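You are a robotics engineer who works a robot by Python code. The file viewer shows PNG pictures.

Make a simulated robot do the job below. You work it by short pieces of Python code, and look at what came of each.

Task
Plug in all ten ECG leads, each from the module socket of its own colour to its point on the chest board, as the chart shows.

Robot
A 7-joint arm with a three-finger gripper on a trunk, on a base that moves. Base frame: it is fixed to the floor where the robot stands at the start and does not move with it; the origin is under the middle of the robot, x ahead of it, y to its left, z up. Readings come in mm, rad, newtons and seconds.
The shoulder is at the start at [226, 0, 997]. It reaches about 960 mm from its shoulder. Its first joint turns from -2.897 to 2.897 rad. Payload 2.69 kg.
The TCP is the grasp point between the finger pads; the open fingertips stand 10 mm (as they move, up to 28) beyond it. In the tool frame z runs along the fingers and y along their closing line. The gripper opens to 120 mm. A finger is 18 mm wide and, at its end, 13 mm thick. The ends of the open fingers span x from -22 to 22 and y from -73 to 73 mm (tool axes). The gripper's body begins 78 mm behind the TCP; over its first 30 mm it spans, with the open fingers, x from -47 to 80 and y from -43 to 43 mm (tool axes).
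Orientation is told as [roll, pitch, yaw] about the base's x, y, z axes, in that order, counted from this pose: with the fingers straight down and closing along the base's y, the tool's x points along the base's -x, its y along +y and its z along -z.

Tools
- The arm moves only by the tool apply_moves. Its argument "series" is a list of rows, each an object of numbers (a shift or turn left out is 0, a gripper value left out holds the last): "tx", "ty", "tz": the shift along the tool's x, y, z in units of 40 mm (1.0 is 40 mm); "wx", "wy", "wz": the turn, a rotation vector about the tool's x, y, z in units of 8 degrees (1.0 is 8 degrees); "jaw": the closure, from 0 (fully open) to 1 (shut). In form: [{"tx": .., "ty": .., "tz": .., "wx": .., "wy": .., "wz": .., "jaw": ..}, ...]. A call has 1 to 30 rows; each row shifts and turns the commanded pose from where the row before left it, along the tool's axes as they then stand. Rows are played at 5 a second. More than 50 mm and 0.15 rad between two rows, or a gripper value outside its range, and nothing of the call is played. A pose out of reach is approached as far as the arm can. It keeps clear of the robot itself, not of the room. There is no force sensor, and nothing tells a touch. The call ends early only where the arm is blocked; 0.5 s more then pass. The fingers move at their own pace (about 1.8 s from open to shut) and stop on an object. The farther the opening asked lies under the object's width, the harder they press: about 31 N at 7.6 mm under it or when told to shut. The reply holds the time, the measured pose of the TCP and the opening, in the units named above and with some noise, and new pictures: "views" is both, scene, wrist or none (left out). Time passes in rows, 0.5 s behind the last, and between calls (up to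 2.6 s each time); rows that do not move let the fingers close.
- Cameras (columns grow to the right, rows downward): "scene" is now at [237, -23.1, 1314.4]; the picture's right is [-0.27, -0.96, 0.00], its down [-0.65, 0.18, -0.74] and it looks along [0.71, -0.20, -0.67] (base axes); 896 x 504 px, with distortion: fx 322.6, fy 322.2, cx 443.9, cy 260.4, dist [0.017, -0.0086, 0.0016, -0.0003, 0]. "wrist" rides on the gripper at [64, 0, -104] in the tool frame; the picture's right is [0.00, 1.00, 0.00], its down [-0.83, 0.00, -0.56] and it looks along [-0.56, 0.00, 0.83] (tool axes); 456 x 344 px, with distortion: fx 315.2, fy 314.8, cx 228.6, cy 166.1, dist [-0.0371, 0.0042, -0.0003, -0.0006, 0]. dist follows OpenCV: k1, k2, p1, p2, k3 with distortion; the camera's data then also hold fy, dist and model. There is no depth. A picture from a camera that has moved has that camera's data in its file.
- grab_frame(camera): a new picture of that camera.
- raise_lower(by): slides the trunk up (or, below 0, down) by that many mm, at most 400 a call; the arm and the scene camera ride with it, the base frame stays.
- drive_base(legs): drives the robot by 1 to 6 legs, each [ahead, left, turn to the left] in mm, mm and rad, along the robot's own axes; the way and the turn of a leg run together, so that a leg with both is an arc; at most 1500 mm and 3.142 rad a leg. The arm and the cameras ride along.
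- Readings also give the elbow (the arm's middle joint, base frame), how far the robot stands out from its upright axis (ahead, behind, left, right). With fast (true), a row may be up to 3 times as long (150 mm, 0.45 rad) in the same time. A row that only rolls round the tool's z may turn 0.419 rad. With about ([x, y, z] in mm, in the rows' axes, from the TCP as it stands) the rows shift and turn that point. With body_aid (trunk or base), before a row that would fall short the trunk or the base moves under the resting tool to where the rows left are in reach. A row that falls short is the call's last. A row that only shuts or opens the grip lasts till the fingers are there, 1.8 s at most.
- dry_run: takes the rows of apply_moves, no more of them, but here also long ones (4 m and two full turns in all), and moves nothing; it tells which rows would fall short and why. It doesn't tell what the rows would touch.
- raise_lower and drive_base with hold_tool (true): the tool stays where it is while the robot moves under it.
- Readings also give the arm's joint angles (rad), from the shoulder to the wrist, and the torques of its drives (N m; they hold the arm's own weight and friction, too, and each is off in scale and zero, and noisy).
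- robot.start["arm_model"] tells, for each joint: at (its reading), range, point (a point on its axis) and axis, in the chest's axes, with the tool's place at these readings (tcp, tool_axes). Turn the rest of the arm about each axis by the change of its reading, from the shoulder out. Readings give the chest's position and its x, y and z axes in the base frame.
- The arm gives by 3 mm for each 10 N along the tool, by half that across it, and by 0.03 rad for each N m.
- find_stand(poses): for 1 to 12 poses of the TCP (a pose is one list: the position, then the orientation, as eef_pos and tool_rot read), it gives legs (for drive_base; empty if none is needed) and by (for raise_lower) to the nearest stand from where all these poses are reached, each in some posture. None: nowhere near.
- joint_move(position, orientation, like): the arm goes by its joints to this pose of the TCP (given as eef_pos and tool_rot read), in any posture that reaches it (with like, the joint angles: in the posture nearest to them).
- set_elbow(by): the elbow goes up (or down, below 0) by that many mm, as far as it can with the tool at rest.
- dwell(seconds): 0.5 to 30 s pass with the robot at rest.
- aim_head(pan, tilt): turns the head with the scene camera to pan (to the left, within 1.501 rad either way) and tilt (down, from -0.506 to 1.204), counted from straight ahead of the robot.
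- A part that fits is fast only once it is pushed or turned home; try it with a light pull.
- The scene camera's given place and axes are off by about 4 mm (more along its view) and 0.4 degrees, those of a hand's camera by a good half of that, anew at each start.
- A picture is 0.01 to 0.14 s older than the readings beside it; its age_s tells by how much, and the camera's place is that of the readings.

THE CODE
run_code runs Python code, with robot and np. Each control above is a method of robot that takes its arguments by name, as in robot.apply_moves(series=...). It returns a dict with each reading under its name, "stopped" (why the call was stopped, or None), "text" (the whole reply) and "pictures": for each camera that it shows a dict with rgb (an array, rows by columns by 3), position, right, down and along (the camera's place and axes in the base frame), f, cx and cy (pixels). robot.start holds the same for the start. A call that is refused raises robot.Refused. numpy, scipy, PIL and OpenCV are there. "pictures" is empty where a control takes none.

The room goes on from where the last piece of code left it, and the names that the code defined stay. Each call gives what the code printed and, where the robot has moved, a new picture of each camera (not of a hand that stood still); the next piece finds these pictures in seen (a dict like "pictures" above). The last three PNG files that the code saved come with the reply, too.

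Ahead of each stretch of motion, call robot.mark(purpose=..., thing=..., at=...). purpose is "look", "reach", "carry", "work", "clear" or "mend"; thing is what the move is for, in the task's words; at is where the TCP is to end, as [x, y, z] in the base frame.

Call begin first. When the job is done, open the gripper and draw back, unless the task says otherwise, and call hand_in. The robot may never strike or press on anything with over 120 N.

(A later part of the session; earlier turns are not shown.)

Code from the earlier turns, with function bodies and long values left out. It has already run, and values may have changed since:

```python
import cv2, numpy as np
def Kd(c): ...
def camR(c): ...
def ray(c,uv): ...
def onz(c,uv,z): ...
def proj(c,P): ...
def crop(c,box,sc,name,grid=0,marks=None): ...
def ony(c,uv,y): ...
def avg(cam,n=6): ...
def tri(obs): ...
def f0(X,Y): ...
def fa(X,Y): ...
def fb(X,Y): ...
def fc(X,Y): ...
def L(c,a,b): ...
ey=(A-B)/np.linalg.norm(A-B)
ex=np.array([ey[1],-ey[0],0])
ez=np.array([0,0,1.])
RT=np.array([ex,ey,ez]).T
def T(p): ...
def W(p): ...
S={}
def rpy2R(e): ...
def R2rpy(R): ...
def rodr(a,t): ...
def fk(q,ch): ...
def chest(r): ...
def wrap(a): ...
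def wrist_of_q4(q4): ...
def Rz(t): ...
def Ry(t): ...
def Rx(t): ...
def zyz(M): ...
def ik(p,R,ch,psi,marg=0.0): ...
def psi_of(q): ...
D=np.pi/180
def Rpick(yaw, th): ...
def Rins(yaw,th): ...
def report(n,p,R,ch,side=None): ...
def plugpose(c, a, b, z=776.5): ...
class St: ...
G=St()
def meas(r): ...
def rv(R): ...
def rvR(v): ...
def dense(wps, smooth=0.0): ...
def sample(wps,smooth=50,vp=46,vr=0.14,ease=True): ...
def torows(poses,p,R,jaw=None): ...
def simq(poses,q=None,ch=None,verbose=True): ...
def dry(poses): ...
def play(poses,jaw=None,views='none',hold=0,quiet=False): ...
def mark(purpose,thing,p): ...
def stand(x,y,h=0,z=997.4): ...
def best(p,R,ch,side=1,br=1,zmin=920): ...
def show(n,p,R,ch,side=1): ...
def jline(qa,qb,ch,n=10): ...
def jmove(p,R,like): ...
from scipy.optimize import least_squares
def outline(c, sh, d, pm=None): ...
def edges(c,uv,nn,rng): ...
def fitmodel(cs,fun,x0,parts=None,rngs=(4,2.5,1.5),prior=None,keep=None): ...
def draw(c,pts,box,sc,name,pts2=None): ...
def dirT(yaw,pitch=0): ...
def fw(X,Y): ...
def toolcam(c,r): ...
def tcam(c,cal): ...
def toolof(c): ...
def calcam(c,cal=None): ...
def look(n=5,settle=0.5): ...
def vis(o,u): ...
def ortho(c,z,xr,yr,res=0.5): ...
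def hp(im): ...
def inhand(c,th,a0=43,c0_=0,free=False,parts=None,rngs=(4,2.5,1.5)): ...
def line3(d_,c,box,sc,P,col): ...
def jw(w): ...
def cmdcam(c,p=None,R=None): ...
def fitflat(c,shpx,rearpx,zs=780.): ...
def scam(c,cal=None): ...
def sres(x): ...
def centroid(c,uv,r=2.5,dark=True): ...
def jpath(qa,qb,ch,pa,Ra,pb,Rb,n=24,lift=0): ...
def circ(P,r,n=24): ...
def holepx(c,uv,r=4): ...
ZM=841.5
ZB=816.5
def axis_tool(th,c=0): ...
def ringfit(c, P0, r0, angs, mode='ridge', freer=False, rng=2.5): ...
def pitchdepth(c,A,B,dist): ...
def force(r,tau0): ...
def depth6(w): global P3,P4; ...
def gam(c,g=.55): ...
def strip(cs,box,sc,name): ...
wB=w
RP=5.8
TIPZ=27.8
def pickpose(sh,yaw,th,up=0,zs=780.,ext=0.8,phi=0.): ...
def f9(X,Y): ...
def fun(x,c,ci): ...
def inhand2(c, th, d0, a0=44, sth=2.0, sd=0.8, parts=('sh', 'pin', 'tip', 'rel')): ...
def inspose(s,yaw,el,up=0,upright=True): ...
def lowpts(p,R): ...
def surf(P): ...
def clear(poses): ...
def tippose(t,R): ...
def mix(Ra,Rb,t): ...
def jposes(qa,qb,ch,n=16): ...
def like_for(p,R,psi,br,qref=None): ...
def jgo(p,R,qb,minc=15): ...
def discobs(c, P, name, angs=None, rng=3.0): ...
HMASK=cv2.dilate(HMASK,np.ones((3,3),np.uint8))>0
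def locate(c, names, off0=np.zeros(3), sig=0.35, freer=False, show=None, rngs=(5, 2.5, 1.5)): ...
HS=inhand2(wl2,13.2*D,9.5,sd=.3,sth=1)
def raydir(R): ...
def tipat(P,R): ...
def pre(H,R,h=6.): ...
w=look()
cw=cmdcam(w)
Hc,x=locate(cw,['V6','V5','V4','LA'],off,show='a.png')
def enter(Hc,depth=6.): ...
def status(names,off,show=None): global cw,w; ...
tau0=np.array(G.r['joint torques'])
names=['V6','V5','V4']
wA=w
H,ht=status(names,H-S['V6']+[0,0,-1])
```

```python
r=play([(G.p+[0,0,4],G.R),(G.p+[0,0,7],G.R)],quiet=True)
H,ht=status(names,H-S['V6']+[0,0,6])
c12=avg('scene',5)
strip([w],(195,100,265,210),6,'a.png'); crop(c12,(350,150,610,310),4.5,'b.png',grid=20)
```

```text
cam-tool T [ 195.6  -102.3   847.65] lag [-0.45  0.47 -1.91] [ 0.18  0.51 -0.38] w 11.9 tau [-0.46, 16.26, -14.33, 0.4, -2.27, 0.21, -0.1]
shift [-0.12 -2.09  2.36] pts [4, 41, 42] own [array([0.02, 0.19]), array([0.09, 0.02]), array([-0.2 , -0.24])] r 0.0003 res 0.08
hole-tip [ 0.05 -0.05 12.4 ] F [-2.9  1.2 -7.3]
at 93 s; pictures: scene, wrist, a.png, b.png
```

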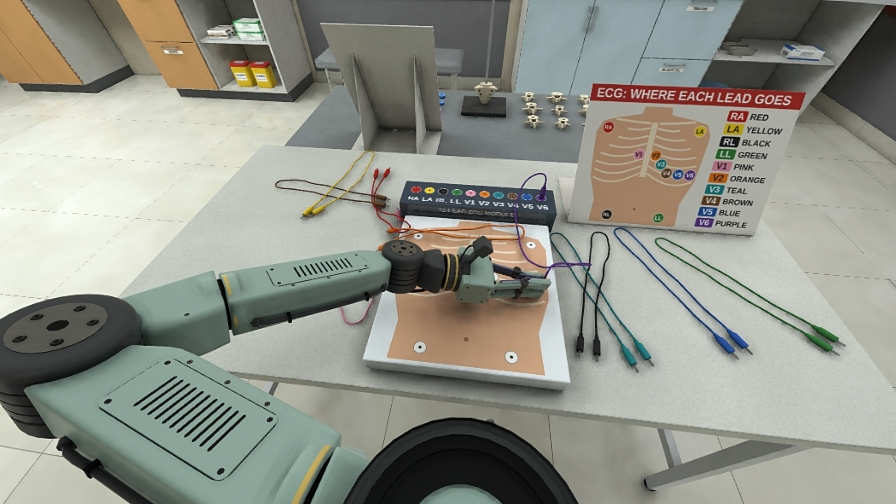

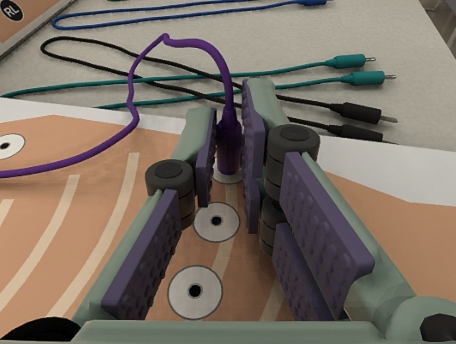

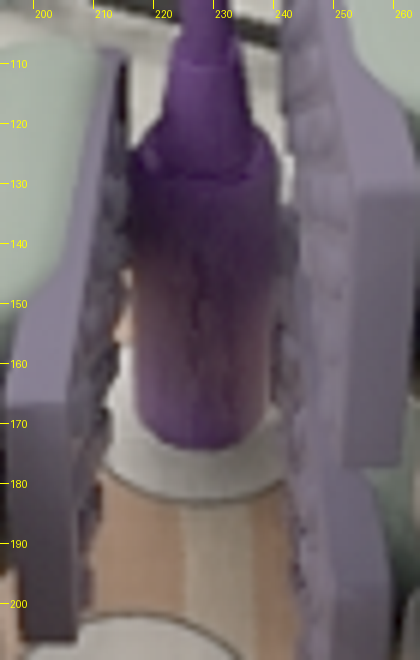

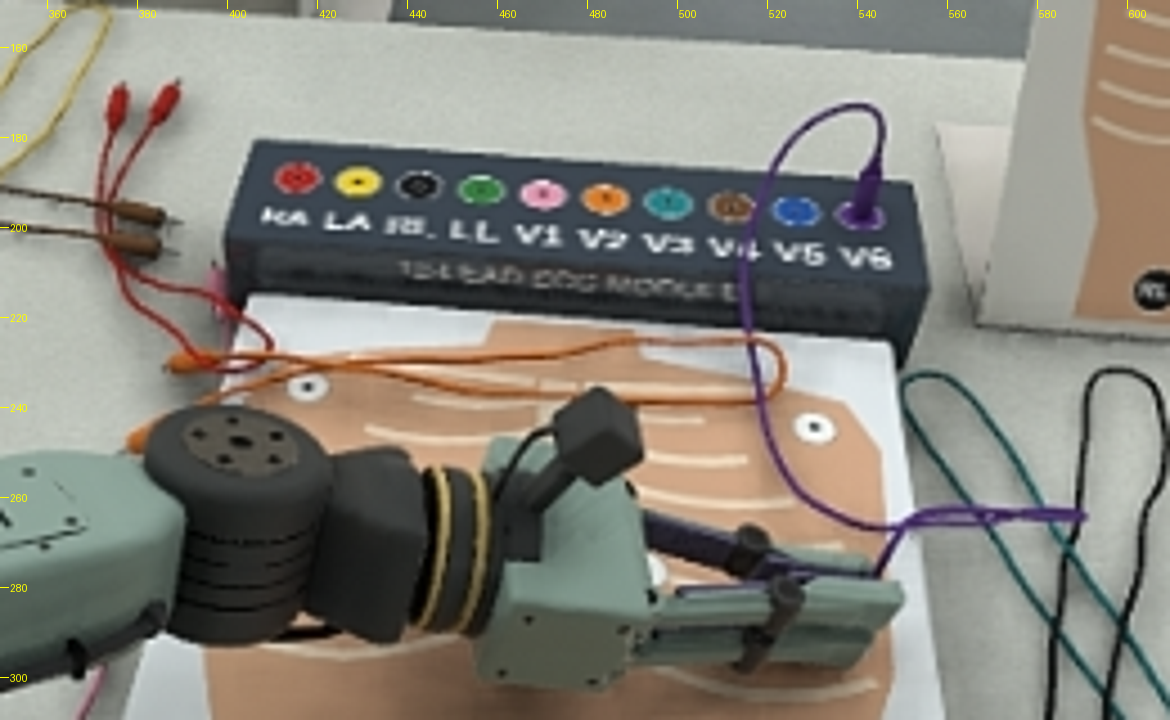

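```python
mark('clear','purple lead (V6), chest end',G.p-45*G.R[:,2]+[0,0,70])
r=play([(G.p+[0,0,-1.5],G.R)],quiet=True)
r=play([(G.p,G.R)],jaw=jw(20),quiet=True); w=look(); 
def gap(c,H,name,vsh=None):
    # height of the plug's shoulder over the socket, from the near rims of ring and shoulder
    m,e,nn=discobs(c,H,name,angs=np.arange(150,211,3),rng=3)
    s=least_squares(lambda x:((proj(c,H+np.r_[x,0]+m)-e)*nn).sum(1),[0,0],loss='soft_l1',f_scale=.2);H=H+np.r_[s.x,0]
    f=H-c['position']; f[2]=0; f/=np.linalg.norm(f); l=np.cross(ez,f); an=np.arange(150,211,5)*D; m=np.cos(an)[:,None]*f+np.sin(an)[:,None]*l
    h=1.2
    for rng in (3.,1.5):
        uv=proj(c,H+[0,0,h]+5.75*m); nn=proj(c,H+[0,0,h]+6.*m)-uv; nn/=np.linalg.norm(nn,axis=1)[:,None]
        g=dict(c);g['rgb']=gam(c); off,st=edges(g,uv,nn,rng); e=uv+off[:,None]*nn
        h=least_squares(lambda x:((proj(c,H+[0,0,x[0]]+5.75*m)-e)*nn).sum(1),[h],loss='soft_l1',f_scale=.2).x[0]
    return round(h,2)
HM0=HMASK.copy(); HMASK=np.zeros_like(HM0); 
print('module V6',gap(wB,onz(wB,(225,173.5),ZM),'mV6'))
HMASK=HM0; Hw,_=locate(w,names,H-S['V6']); HMASK=np.zeros_like(HM0); print('board V6',gap(w,Hw,'V6')); HMASK=HM0
strip([wB,w],(195,100,265,210),7,'a.png')
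```

```text
cam-tool T [ 196.43 -101.47  849.16] lag [0.38 1.3  1.1 ] [-0.02  0.43  0.15] w 20.0 tau [0.03, 17.24, -11.04, 0.91, -1.14, 0.35, -0.08]
module V6 0.43
shift [-0.77 -1.    2.03] pts [3, 42, 43] own [array([0., 0.]), array([0.05, 0.15]), array([-0.05, -0.15])] r 0.0001 res 0.08
board V6 0.8
at 94 s; pictures: scene, wrist, a.png
```

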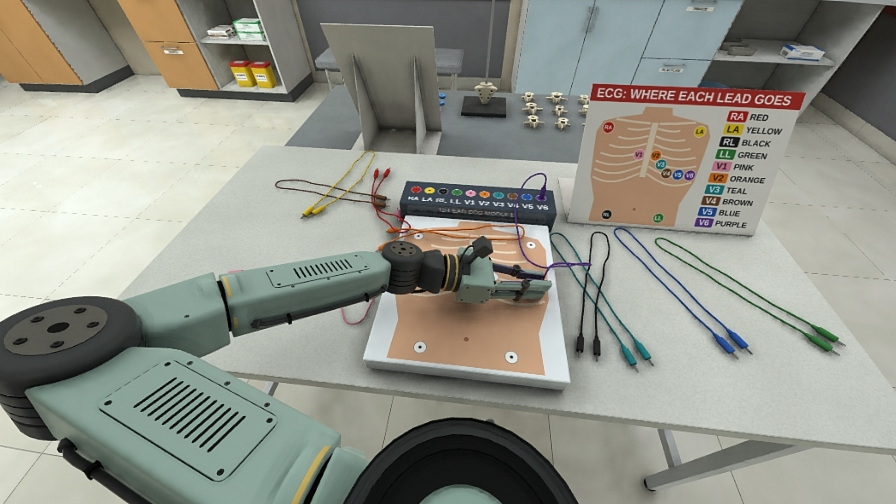

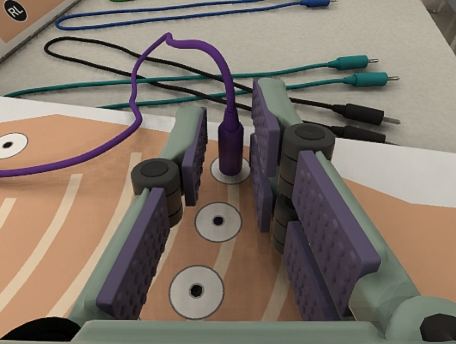

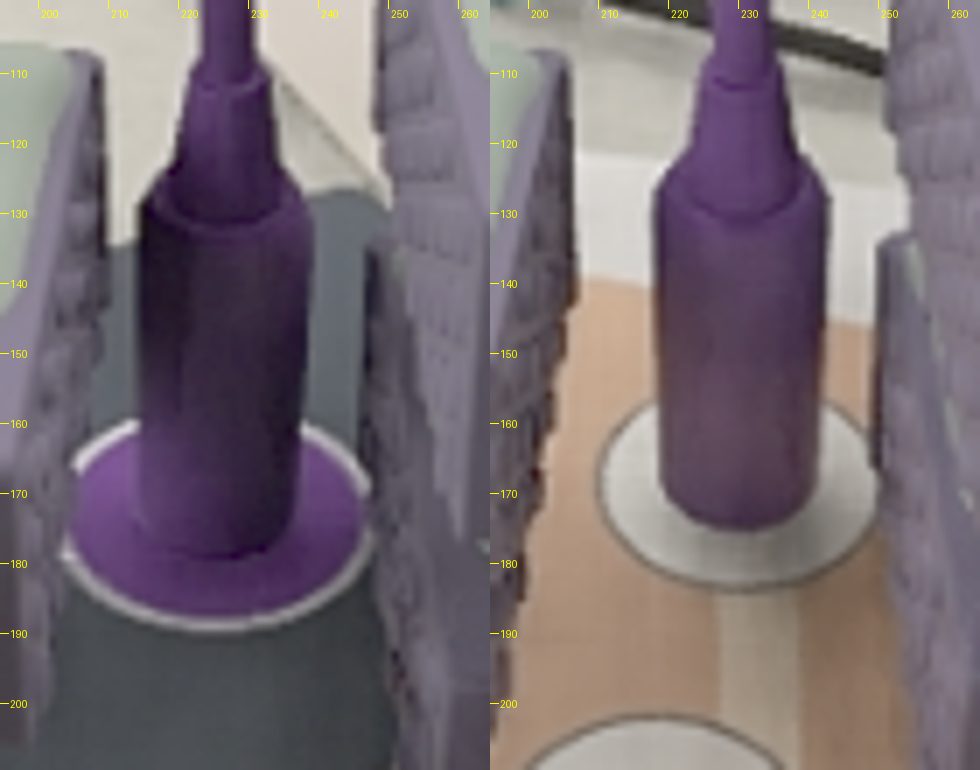

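```python
def retreat(back=24,up=85,extra=None):
    p1=G.p-back*G.R[:,2]+[0,0,4]; p2=G.p-(back+18)*G.R[:,2]+[0,0,up]
    ps_=sample([(G.p,G.R),(p1,G.R),(p2,G.R)]+(extra or []),smooth=20,vp=32); q=simq(ps_,verbose=False); assert q is not None
    return play(ps_,quiet=True)
def sceneplug(c,shpx,rearpx,z=786.):
    a=T(onz(c,shpx,z)); b=T(onz(c,rearpx,z)); y0=np.arctan2(*(a-b)[1::-1])
    x,e,dat=fitmodel([c],lambda x,c,ci:outline(c,W([x[0],x[1],z]),dirT(x[2])),[a[0],a[1],y0],rngs=(2,1.5,1.2))
    print('plug',x[:2].round(1),'yaw %.1f res %.2f'%(x[2]/D,e)); return x
cc=scam(c12)
b1=sceneplug(cc,(730,351),(719,339)); b2=sceneplug(cc,(744,346),(732,334))
draw(cc,proj(cc,[o[1] for x in (b1,b2) for o in outline(cc,W([x[0],x[1],786]),dirT(x[2]))]),(700,320,765,370),10,'a.png')
TH=9*D
pp,Rp=pickpose(b1[:2],b1[2],TH,up=60); ch=chest(G.r); show('blue',pp,Rp,ch)
retreat(up=110)
qb=like_for(pp,Rp,105,-1); jline(np.array(G.r['joint angles']),qb,ch,8); print(clear(jposes(np.array(G.r['joint angles']),qb,ch)))
```

```text
plug [ 132.4 -448.5] yaw -156.5 res 0.15
plug [ 144.5 -475.9] yaw -156.3 res 0.12
blue        psi 95 [ 0.08  1.77  1.5   1.5   1.24  1.58 -2.01] m 0.40 ez 1068 | psi 95 [ 0.08  1.77  1.5   1.5  -1.91 -1.58  1.13] m 0.40 ez 1068 |
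0.0 [194. -89. 958.] [ 0.17 -0.95 -0.25] [ 0.05 -0.24  0.97] wrist [ 150.  163. 1023.]
0.12 [ 291. -129.  990.] [ 0.35 -0.92 -0.16] [ 0.22 -0.08  0.97] wrist [ 199.  115. 1032.]
0.25 [ 372. -170. 1001.] [ 0.5  -0.85 -0.15] [0.4  0.07 0.91] wrist [ 239.   54. 1040.]
0.38 [ 428. -216.  987.] [ 0.6  -0.76 -0.24] [0.58 0.21 0.79] wrist [ 269.  -16. 1050.]
0.5 [ 449. -269.  953.] [ 0.63 -0.67 -0.4 ] [0.73 0.32 0.6 ] wrist [ 284.  -94. 1059.]
0.62 [ 430. -327.  908.] [ 0.55 -0.57 -0.61] [0.84 0.39 0.39] wrist [ 285. -176. 1069.]
0.75 [ 367. -380.  866.] [ 0.37 -0.45 -0.81] [0.89 0.42 0.17] wrist [ 270. -261. 1079.]
0.88 [ 270. -420.  839.] [ 0.12 -0.29 -0.95] [ 0.91  0.42 -0.01] wrist [ 239. -344. 1089.]
1.0 [ 153. -439.  839.] [-0.14 -0.06 -0.99] [ 0.91  0.39 -0.16] wrist [ 191. -422. 1099.]
53.6
at 96 s; pictures: scene, wrist, a.png
```

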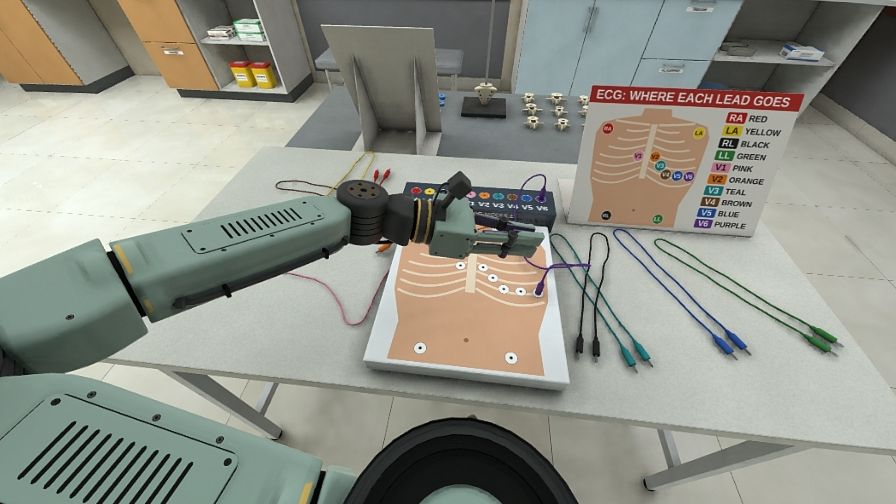

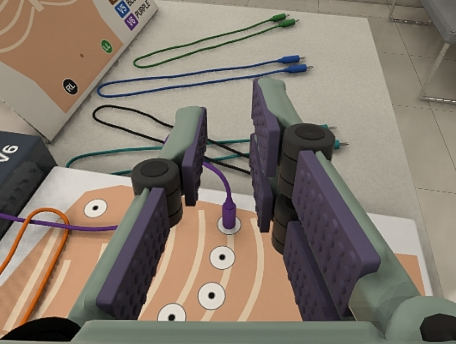

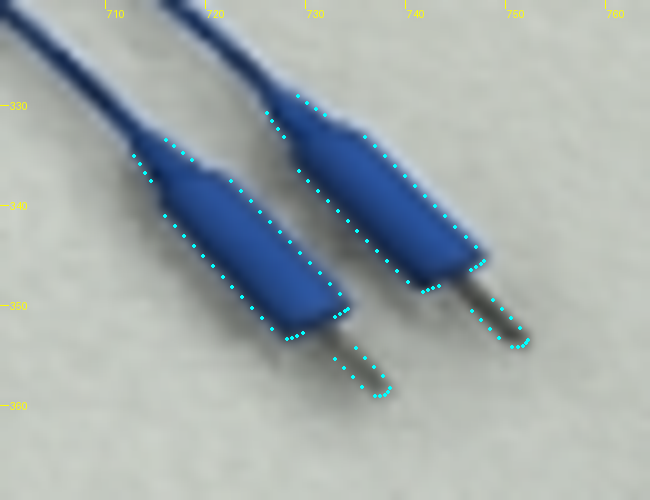

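```python
def surf(P):
    t=T(P)
    if 395<t[0]<500 and abs(t[1]-5)<195: return ZM
    if 20<t[0]<400 and abs(t[1]-5)<178: return ZB
    x0=435+(t[1]+220)*.13
    if t[0]>x0 and -640<t[1]<-205: return 780+min(280,(t[0]-x0)*1.65)
    return 780.
mark('reach','blue lead (V5), first plug',pp-[0,0,60])
ok=jgo(pp,Rp,qb)
def hoverfit(x0,zs=780.,show='a.png'):
    global w,cw
    w=look(); cw=cmdcam(w); z=zs+RP
    x,e,dat=fitmodel([cw],lambda x,c,ci:outline(c,W([x[0],x[1],z]),dirT(x[2])),x0,rngs=(7,5,3,1.5,1.5))
    print('plug',x[:2].round(2),'yaw %.1f res %.2f'%(x[2]/D,e),'moved',(x-x0).round(2))
    if show: draw(cw,proj(cw,[o[1] for o in outline(cw,W([x[0],x[1],z]),dirT(x[2]))]),(150,20,310,170),4,show)
    return x
if ok: x=hoverfit(b1)
```

```text
t 100.3 T [ 156.9 -437.2  871.5] err [-0.11  0.57  0.6 ] [0.01 0.12 0.01] w 20.0 q [0.075, 1.815, 1.557, 1.503, -1.958, -1.536, 1.147] stopped None
cam-tool T [ 157.24 -437.41  870.32] lag [ 0.18  0.36 -0.58] [-0.08 -0.09  0.23] w 20.0 tau [0.3, 26.27, -12.35, -1.17, -0.21, 0.15, -0.07]
plug [ 133.24 -452.84] yaw -156.0 res 0.25 moved [ 0.84 -4.37  0.01]
at 101 s; pictures: scene, wrist, a.png
```

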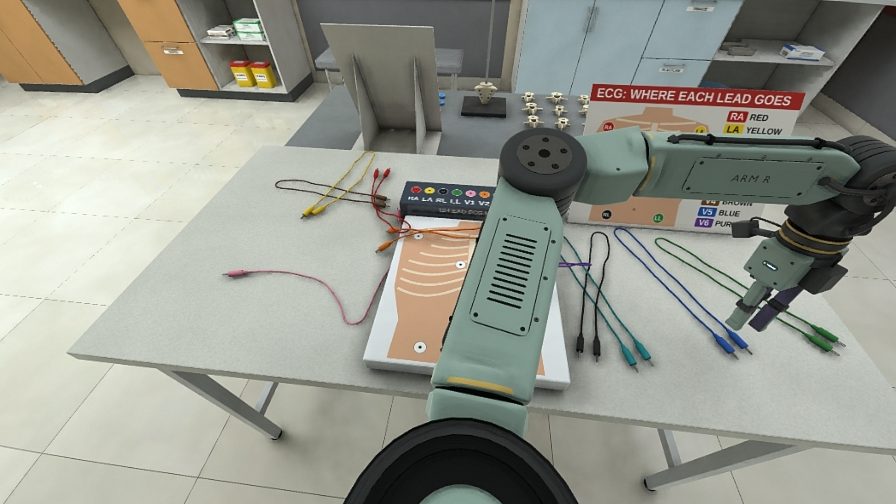

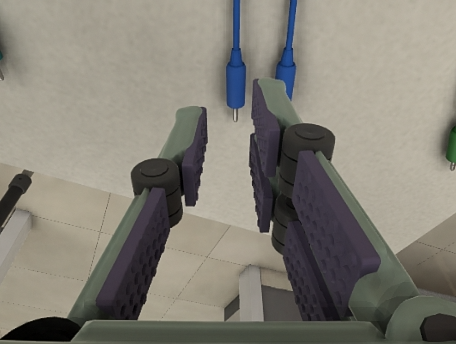

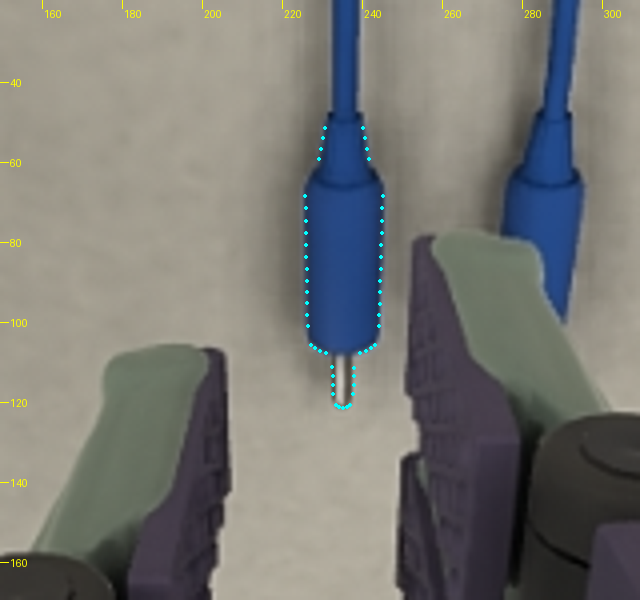

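```python
def grasp(x,th,zs=780.,yoff=0.,ext=0.9,press=1.0,squeeze=5.0,auto=True):
    global w,cw,HS
    pp,Rp=pickpose(x[:2],x[2],th,zs=zs,ext=ext); pp=pp+yoff*Rp[:,1]
    ps_=sample([(G.p,G.R),(pp+[0,0,20],Rp),(pp+[0,0,5],Rp)],smooth=10,vp=18)
    play(ps_,quiet=True); w=look(4); cw=cmdcam(w); z=zs+RP
    x2,e,dat=fitmodel([cw],lambda x,c,ci:outline(c,W([x[0],x[1],z]),dirT(x[2])),x,rngs=(4,2.5,1.5,1.5)); print('near fit',(x2-x).round(2),'res %.2f'%e)
    if np.abs(x2-x)[:2].max()>4.5 or e>.45: print('odd fit'); return False
    pp,Rp=pickpose(x2[:2],x2[2],th,zs=zs,ext=ext); pp=pp+.5*yoff*Rp[:,1]; tau0=np.array(G.r['joint torques'])
    play([(pp+[0,0,2],Rp),(pp-[0,0,press],Rp)],quiet=True); w=look(4)
    xx,sh,dd,t=inhand(w,th,44*np.cos(th)+ext); F=force(G.r,tau0); print('F',F.round(1))
    draw(dict(t,rgb=gam(w,.7)),proj(t,[o[1] for o in outline(t,sh,dd)]),(180,70,280,200),5,'a.png')
    G.pre=(xx,F)
    if not(auto and -.1<xx[0]-44*np.cos(th)<2.0 and abs(xx[1])<2.2 and F[2]>1.2): print('not closed'); return False
    return close(squeeze)
def close(squeeze=5.0):
    r=play([(G.p,G.R)],jaw=jw(squeeze),quiet=True); print('width',r['grip_width']); return r['grip_width']>10.5
ok=grasp(x,TH,yoff=-1.)
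```

```text
cam-tool T [ 157.03 -439.45  815.87] lag [-0.45  1.51 -0.03] [-0.08  0.11  0.22] w 20.0 tau [-0.25, 26.95, -12.94, -0.96, -0.35, 0.08, -0.01]
near fit [-0.81  0.07 -0.  ] res 0.14
cam-tool T [ 155.84 -440.5   811.01] lag [-1.05  0.87  1.11] [-0.19  0.    0.08] w 20.0 tau [-0.2, 26.13, -11.32, -1.24, 0.26, 0.05, -0.11]
a 42.89 (corner 43.46) y 0.94 yaw 0.14 pitch,n  res 0.17 sh [-21.272   0.943  28.781]
F [-1.2  0.5  3.9]
not closed
at 104 s; pictures: scene, wrist, a.png
```

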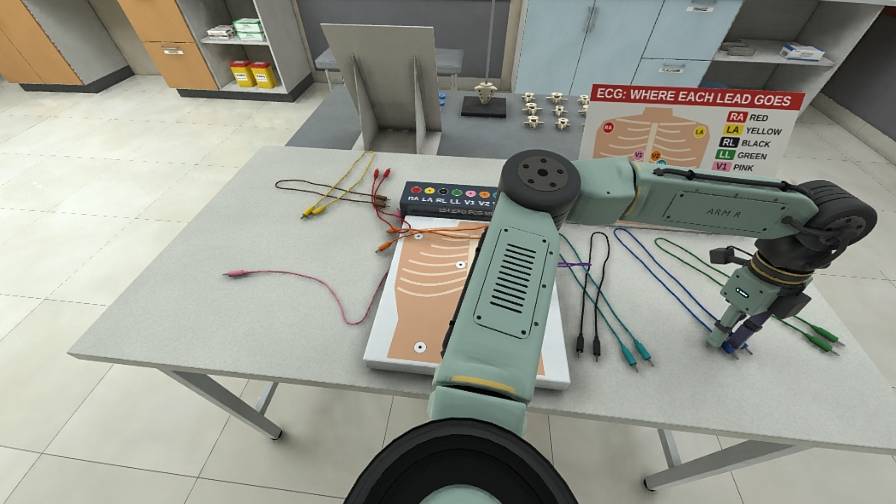

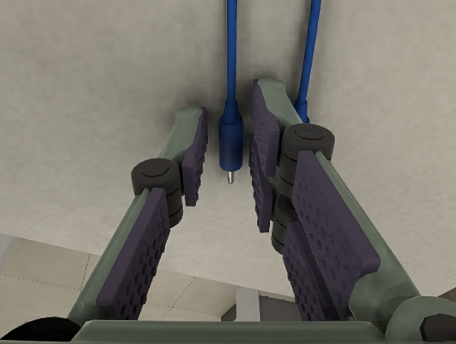

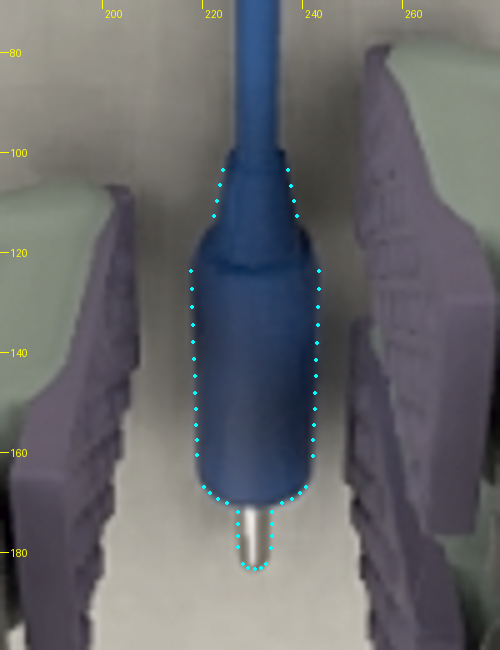

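```python
def nudge(da,dy,yaw):
    p1=G.p-dirT(yaw)*da+dy*G.R[:,1]
    play([(p1+[0,0,1.8],G.R),(p1+[0,0,1.8],G.R),(p1,G.R)],quiet=True)
nudge(1.3,.5,x[2]); ok=close()
mark('carry','blue lead (V5) to module socket V5',S['mV5']+[0,0,25])
if ok:
    r=play(sample([(G.p,G.R),(G.p+[0,0,50],G.R)],vp=25),quiet=True)
    wl=calcam(avg('wrist',4)); HS=inhand2(wl,TH,5.8,sd=.3,sth=1)
    pe,Re=inspose(S['mV5'],-8*D,10*D,40); show('m',pe,Re,chest(G.r))
    wps=[(G.p,G.R),tippose([230,-330,930],mix(G.R,Re,.4)),tippose([400,-150,950],mix(G.R,Re,.9)),(pe,Re)]
    ps_=sample(wps,smooth=80);q=simq(ps_);print(clear(ps_))
```

```text
width 12.1
a 44.45 (corner 43.64) y -0.41 yaw -1.06 th 7.3 d 4.81 res 0.18 tip [-36.276  -0.666  30.405]
m           -- | psi 105 [-0.87  1.76  1.77  2.17 -0.12 -1.11  1.35] m 0.39 ez 1057 |
ok 14 q [-0.853  1.822  1.803  2.171 -0.118 -1.108  1.287] psi 109 min margin 0.06 min elbow z 1077
39.0
at 107 s; pictures: scene, wrist
```

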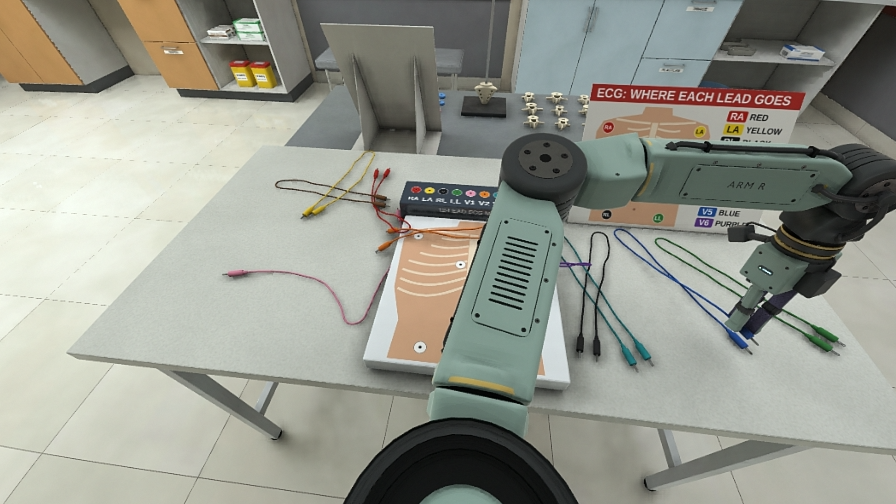

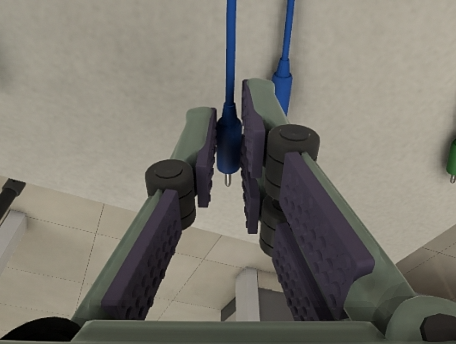

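```python
def Rup(yaw,el): return Rins(yaw,el)@Rz(HS['d'][1]/abs(HS['d'][0]))
def inspose(s,yaw,el,up=0):
    R=Rup(yaw,el); return s+[0,0,up]-R@HS['tip'],R
pe,Re=inspose(S['mV5']+38*ey,-8*D,9.5*D,42)
wps=[(G.p,G.R),tippose([230,-330,925],mix(G.R,Re,.4)),tippose([400,-130,960],mix(G.R,Re,.9)),(pe+[0,0,25],Re),(pe,Re)]
ps_=sample(wps,smooth=60);q=simq(ps_);print(clear(ps_))
r=play(ps_); w=look(); cw=cmdcam(w); c13=scam(avg('scene',4))
draw(cw,proj(cw,[S['m'+n] for n in ('V6','V5','V4','V3','V2','V1')]),(0,60,456,330),2.5,'a.png')
```

```text
ok 14 q [-0.977  1.745  1.758  2.191 -0.081 -1.035  1.356] psi 104 min margin 0.04 min elbow z 1052
41.0
t 110.3 T [433.7 -70.2 923.1] err [-0.08 -0.52 -1.2 ] [-0.01  0.11 -0.25] w 12.1 q [-1.0, 1.618, 1.695, 2.197, -0.087, -1.045, 1.499] tau [0.21, 20.92, -13.25, -0.07, 2.08, -0.1, -0.02] elbow [  41.  283. 1012.]
cam-tool T [432.72 -70.04 923.06] lag [-1.01 -0.39 -1.24] [-0.19  0.2   0.01] w 12.1 tau [-0.19, 20.29, -13.25, 0.48, 1.97, -0.06, -0.13]
at 111 s; pictures: scene, wrist, a.png
```

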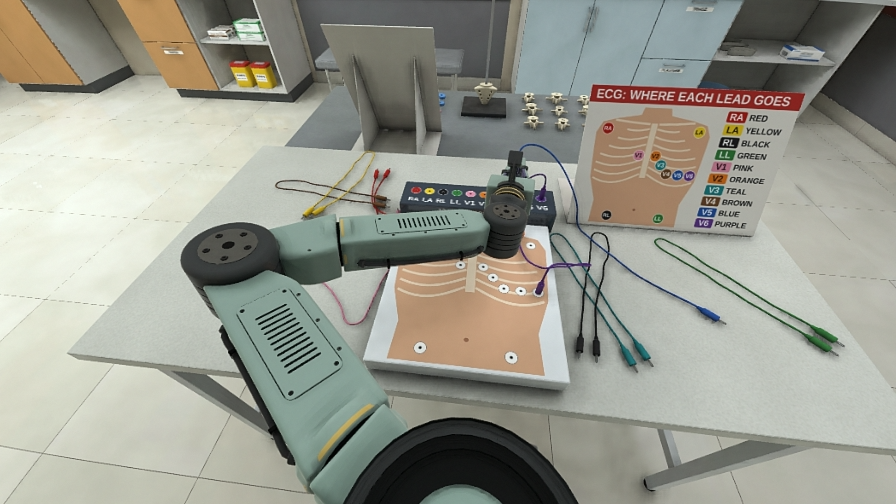

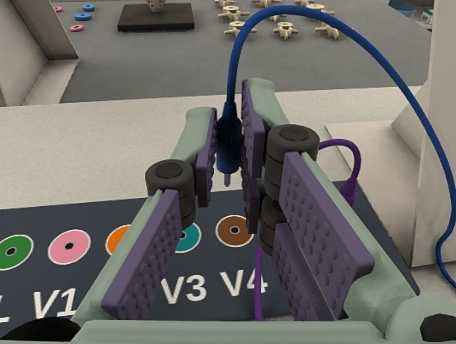

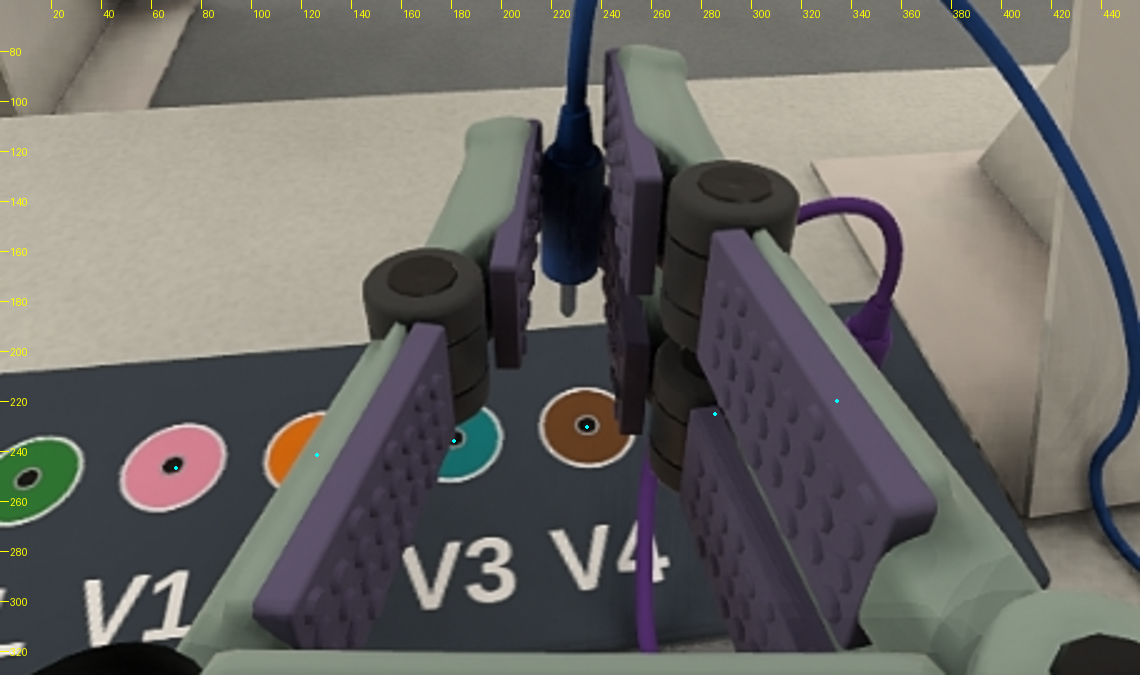

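```python
Hc,x_=locate(cw,['mV4','mV1','mLL','mV3'],np.zeros(3)); off=Hc-S['mV4']; Hc=S['mV5']+off
R=G.R
wps=[(G.p,R),tipat(Hc+58*ey+[0,0,30]-4*ex,R),tipat(Hc+55*ey+[0,0,9]-5*ex,R),tipat(pre(Hc,R)+[0,0,1]+12*ey,R),tipat(pre(Hc,R),R)]
r=play(sample(wps,smooth=12,vp=16),quiet=True); w=look(); cw=cmdcam(w)
names=['mV5','mV3','mV2','mV4']
Hc,x_=locate(cw,names,off,show='a.png'); print('hole-tip',(Hc-G.p-G.R@HS['tip'])@RT)
```

```text
shift [-0.33  0.03  1.31] pts [37, 48, 29, 22] own [array([-0.23,  0.01]), array([0.18, 0.02]), array([0.32, 0.12]), array([-0.16, -0.14])] r -0.0087 res 0.1
cam-tool T [ 425.68 -107.17  889.67] lag [-0.8  -0.57  0.05] [-0.23  0.14 -0.04] w 12.1 tau [0.05, 20.5, -13.14, 0.84, 2.37, -0.02, -0.21]
shift [-0.63 -0.33  0.9 ] pts [10, 48, 48, 0] own [array([-0.3 ,  0.04]), array([ 0.02, -0.08]), array([0.18, 0.02]), array([0., 0.])] r 0.0001 res 0.07
hole-tip [ 6.316 -1.343 -6.413]
at 113 s; pictures: scene, wrist, a.png
```

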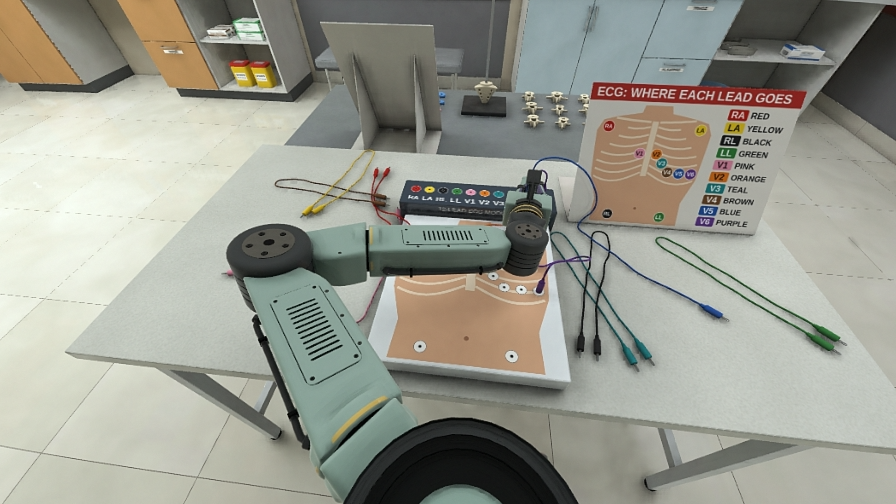

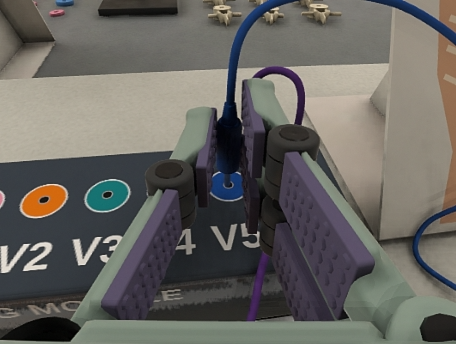

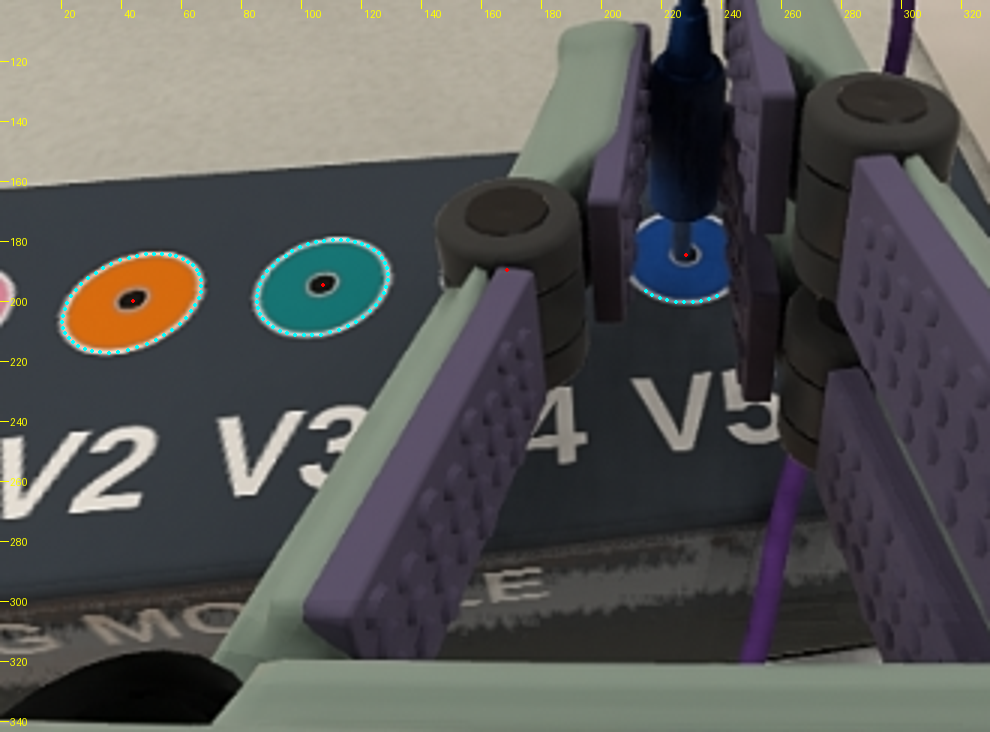

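```python
def status(names,Hguess):
    # hole in the tool frame from the picture; Hguess: expected hole minus tip (world)
    global w
    w=look(4); p,R=w['tool']; off=p+R@HS['tip']+Hguess-S[names[0]]
    H,x=locate(w,names,off); ht=H-p-R@HS['tip']; F=force(G.r,tau0)
    print('   hole-tip',(ht@RT).round(2),'F',F.round(1)); return H,ht,F
def insert(Hc,names,thing,fhome=15.5):
    global tau0,INS
    tau0=np.array(G.r['joint torques']); R=G.R
    mark('work',thing,tipat(Hc-[0,0,13],R)[0])
    play(enter(Hc,7.),quiet=True); H,ht,F=status(names,np.array([0,0,5.])); INS=[w]
    if ht[2]<2.8: print('NOT ENTERED'); return False
    return home(names,ht,F,fhome)
def home(names,ht,F,fhome=15.5):
    step=(12.9-ht[2])+(fhome+1.5-F[2])/2.2
    for i in range(3):
        lat=np.clip(F[:2]/4,-.6,.6)*(np.abs(F[:2])>1.5); p1=G.p+RT@np.r_[lat,-min(step,14)]
        play(sample([(G.p,G.R),(p1,G.R)],vp=3.5,ease=False),quiet=True); H,ht,F=status(names,np.r_[ht[:2],min(12.5,ht[2]+step)]); INS.append(w)
        if F[2]>fhome-1: break
        step=(fhome+1.5-F[2])/2.
    G.home=(ht,F)
    if ht[2]<11.6: print('NOT HOME'); return False
    return pull(names,ht,F)
def pull(names,ht,F):
    lag=(w['tool'][0]-G.p)[2]; k=np.clip(F[2]/max(lag,1),1.8,3.2); up=(F[2]+3)/k*.92
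    play([(G.p+[0,0,up*.6],G.R),(G.p+[0,0,up],G.R)],quiet=True); H,ht2,F2=status(names,ht)
    if F2[2]>-1.5:
        play([(G.p+[0,0,(F2[2]+3.5)/3.2],G.R)],quiet=True); H,ht2,F2=status(names,ht)
    INS.append(w); G.H=H
    print('pull',F2[2].round(1),'gave',(ht[2]-ht2[2]).round(2)); return ht[2]-ht2[2]<.9
def letgo(names,thing,width=19):
    global w,HMASK
    mark('clear',thing,G.p-45*G.R[:,2]+[0,0,70])
    play([(G.p,G.R)],jaw=jw(width),quiet=True); w=look(4); INS.append(w)
    p,R=w['tool']; Hw,_=locate(w,names,p+R@HS['tip']+[0,0,11]-S[names[0]]); HMASK=np.zeros_like(HM0)
    try: print('gap',gap(w,Hw,names[0]))
    finally: HMASK=HM0
names=['mV5','mV3','mV2']
ok=insert(Hc,names,'blue lead (V5) into module socket V5')
if ok: letgo(names,'blue lead (V5), module end')
strip(INS,(200,100,260,205),5,'a.png')
```

```text
cam-tool T [ 432.48 -107.67  878.45] lag [-0.52  0.3   2.25] [-0.22 -0.36 -0.13] w 12.1 tau [-0.13, 20.08, -11.47, 1.18, 1.31, -0.03, -0.12]
shift [-0.54  0.07  1.8 ] pts [9, 48, 41] own [array([-0.32,  0.01]), array([ 0.02, -0.06]), array([0.17, 0.03])] r 0.0001 res 0.06
   hole-tip [0.15 0.3  5.49] F [ 2.  -0.7  3.3]
cam-tool T [ 430.96 -107.83  870.41] lag [-2.54  0.14  7.83] [-0.4  -1.18 -0.14] w 12.1 tau [0.13, 14.96, -3.85, -0.47, -2.28, 0.19, -0.15]
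shift [-1.45 -0.22  0.56] pts [4, 48, 35] own [array([-0.07,  0.03]), array([ 0.02, -0.06]), array([0.04, 0.03])] r 0.0 res 0.05
   hole-tip [ 0.43  0.33 11.93] F [-0.7 -0.7 18.8]
cam-tool T [ 432.72 -107.02  871.24] lag [-0.78  0.95  0.3 ] [-0.28 -0.03 -0.12] w 12.1 tau [-0.02, 21.11, -12.63, 0.17, 2.06, -0.07, -0.11]
shift [-0.38  0.59  0.92] pts [4, 48, 35] own [array([-0.11, -0.06]), array([ 0.02, -0.02]), array([0.08, 0.08])] r -0.0002 res 0.05
   hole-tip [ 0.52  0.15 11.95] F [-1.5 -0.1  1.4]
cam-tool T [ 432.28 -108.    871.18] lag [-1.23 -0.03 -1.29] [-0.41  0.03 -0.07] w 12.1 tau [-0.03, 22.55, -14.9, 0.62, 2.93, -0.15, -0.1]
shift [-0.77 -0.46  0.6 ] pts [4, 48, 35] own [array([ 0.02, -0.05]), array([0., 0.]), array([-0.02,  0.05])] r -0.0002 res 0.06
   hole-tip [ 0.73  0.16 11.71] F [-0.5 -0.2 -2.8]
pull -2.8 gave 0.22
cam-tool T [ 433.69 -107.28  871.71] lag [ 0.18  0.69 -0.76] [-0.34  0.06 -0.01] w 18.7 tau [-0.08, 20.35, -12.9, 0.9, 2.15, -0.09, -0.11]
shift [-0.45  0.18  0.1 ] pts [4, 48, 36] own [array([-0.02,  0.03]), array([ 0.02, -0.05]), array([-0.  ,  0.02])] r 0.0 res 0.05
gap 0.86
at 120 s; pictures: scene, wrist, a.png
```

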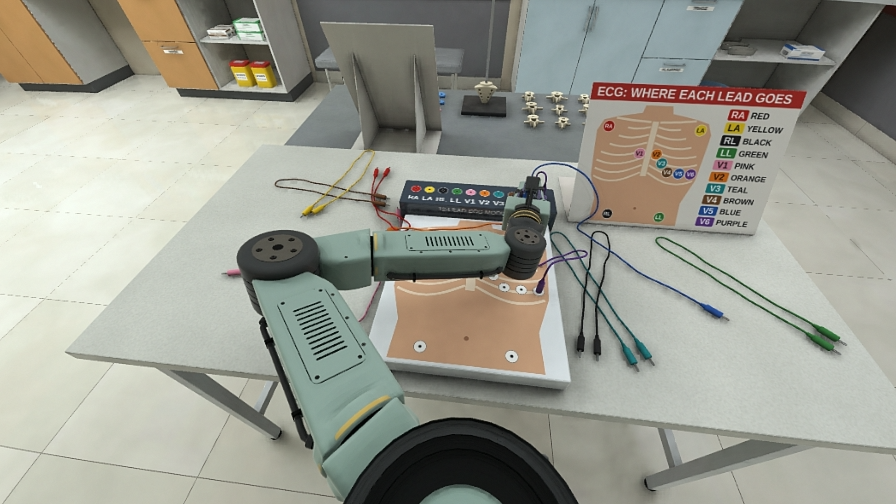

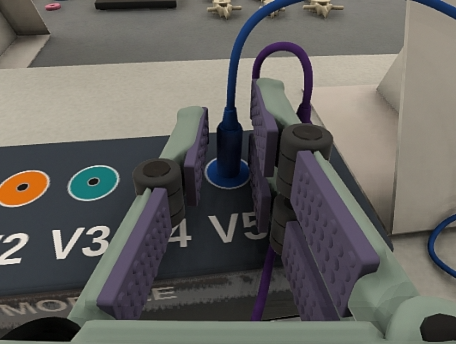

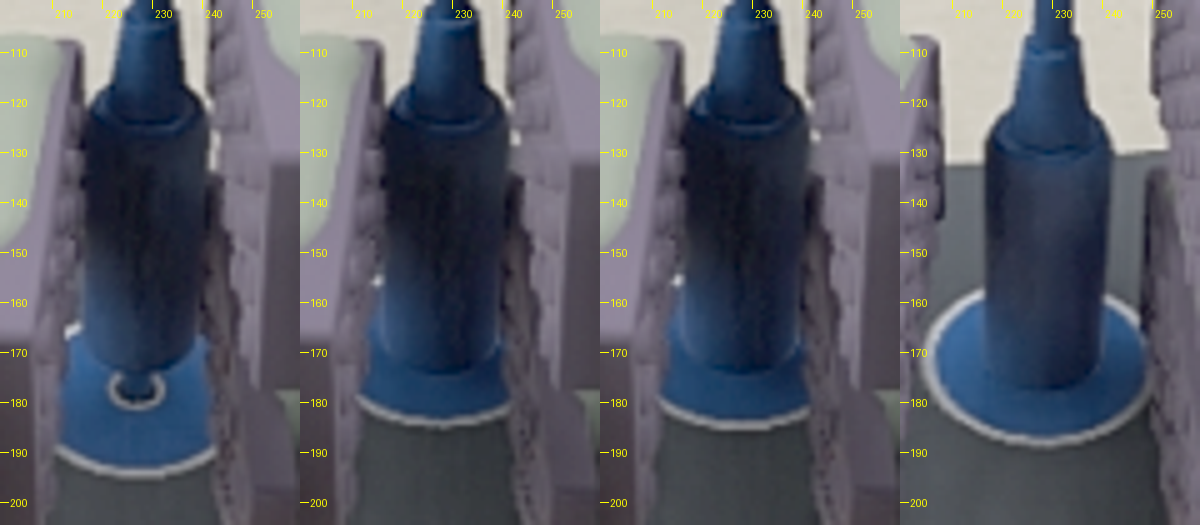

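```python
PHI=0.
def pickpose(sh,yaw,th,up=0,zs=780.,ext=0.8,phi=None):
    phi=PHI if phi is None else phi
    R=Rpick(yaw,th); d=dirT(yaw); c=W([sh[0],sh[1],zs+RP])
    p=W([sh[0],sh[1],zs])-d*(44*np.cos(th)+ext)-R@np.array([22,0,TIPZ])
    if phi:
        Q=rodr(d,phi)
        if (Q@R)[2,1]<0: Q=Q.T
        R=Q@R; p=c+Q@(p-c); low=(p+R@np.array([22,6,TIPZ]))[2]; p=p-Q@ez*(low-zs)/np.cos(phi)
    return p+[0,0,up],R
c14=scam(avg('scene',5))
b2=sceneplug(c14,(718,316),(704,309))
draw(c14,proj(c14,[o[1] for o in outline(c14,W([b2[0],b2[1],786]),dirT(b2[2]))]),(680,290,740,335),8,'b.png')
b2=b2+[0.5,-4,0]
TH=10.5*D; PHI=3.5*D
pp,Rp=pickpose(b2[:2],b2[2],TH,up=55)
p1=G.p-24*G.R[:,2]+[0,0,4]; p2=G.p-45*G.R[:,2]+[0,0,95]
wps=[(G.p,G.R),(p1,G.R),(p2,G.R),(W([290,-290,975]),mix(G.R,Rp,.55)),(pp+[0,0,30],Rp),(pp,Rp)]
ps_=sample(wps,smooth=24);q=simq(ps_);print(clear(ps_[3:]))
```

```text
plug [ 204.4 -460.6] yaw -130.5 res 0.14
ok 17 q [ 0.085  1.496  1.209  1.426 -1.529 -1.744  0.783] psi 71 min margin 0.15 min elbow z 977
54.4
at 120 s; pictures: b.png
```

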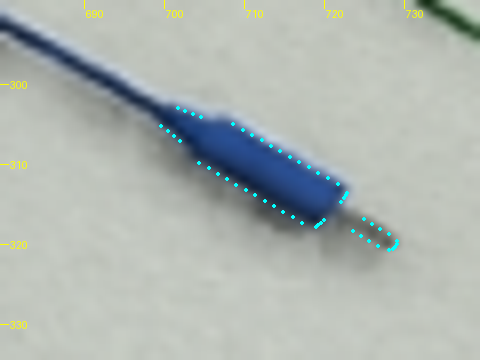

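```python
retreat(up=95)
mark('reach','blue lead (V5), second plug',pp-[0,0,55])
qb=like_for(pp,Rp,105,-1)
ok=jgo(pp,Rp,qb,35)
if ok:
    x=hoverfit(b2,show='b.png')
    ok=grasp(x,TH,ext=2.0,press=1.2)
```

```text
joint line too low 14.4
at 122 s; pictures: scene, wrist
```

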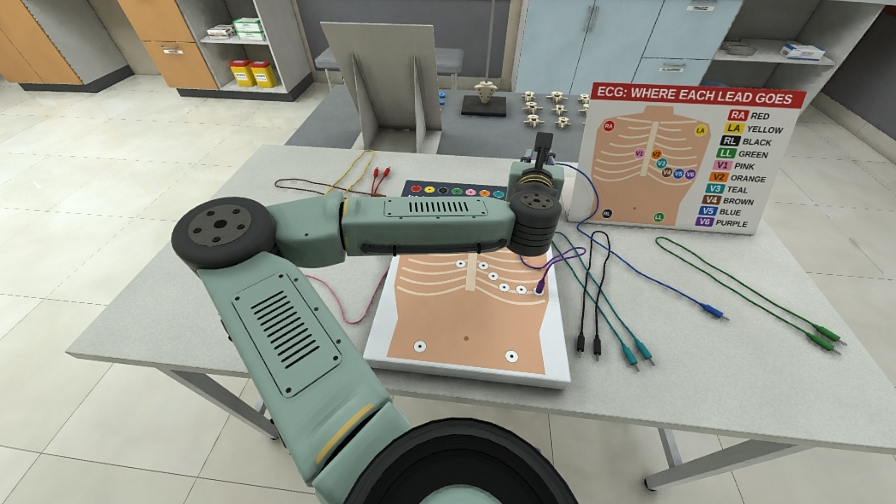

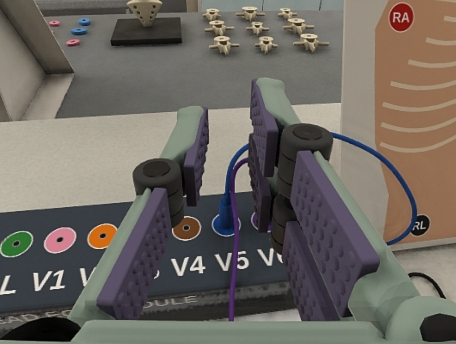

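```python
wps=[(G.p,G.R),(W([300,-290,985]),mix(G.R,Rp,.55)),(pp+[0,0,35],Rp),(pp,Rp)]
ps_=sample(wps,smooth=50);q=simq(ps_);print(clear(ps_))
r=play(ps_)
x=hoverfit(b2,show='b.png')
ok=grasp(x,TH,ext=2.0,press=1.2)
```

```text
ok 15 q [ 0.088  1.489  1.199  1.426 -1.519 -1.752  0.784] psi 71 min margin 0.14 min elbow z 977
54.4
t 125.2 T [ 220.6 -442.8  865. ] err [-0.96 -0.09 -0.92] [-0.05  0.13 -0.08] w 18.7 q [0.054, 1.581, 1.325, 1.431, -1.635, -1.642, 0.785] tau [-0.89, 28.36, -12.23, 0.9, -0.1, 0.29, -0.03] elbow [ 175.  -54. 1009.]
cam-tool T [ 220.43 -441.49  865.29] lag [-1.14  1.2  -0.63] [-0.03 -0.03  0.14] w 18.7 tau [-0.08, 28.92, -12.2, 0.06, -0.08, 0.19, -0.04]
plug [ 205.76 -465.82] yaw -130.2 res 0.24 moved [ 0.9  -1.23  0.01]
cam-tool T [ 222.31 -441.03  815.26] lag [-0.81  1.88 -0.66] [ 0.07 -0.04  0.31] w 18.7 tau [0.13, 28.49, -12.53, 0.74, -0.13, 0.13, -0.12]
near fit [ 0.09  0.59 -0.01] res 0.17
cam-tool T [ 222.04 -441.5   810.32] lag [-1.32  0.94  0.6 ] [-0.08 -0.05  0.07] w 18.7 tau [-0.61, 26.62, -10.58, 0.31, 0.29, 0.16, -0.13]
a 45.19 (corner 43.26) y -0.57 yaw 0.14 pitch,n  res 0.15 sh [-23.494  -0.567  30.333]
F [-1.2  1.   4.6]
width 12.1
at 130 s; pictures: scene, wrist, b.png, a.png
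```

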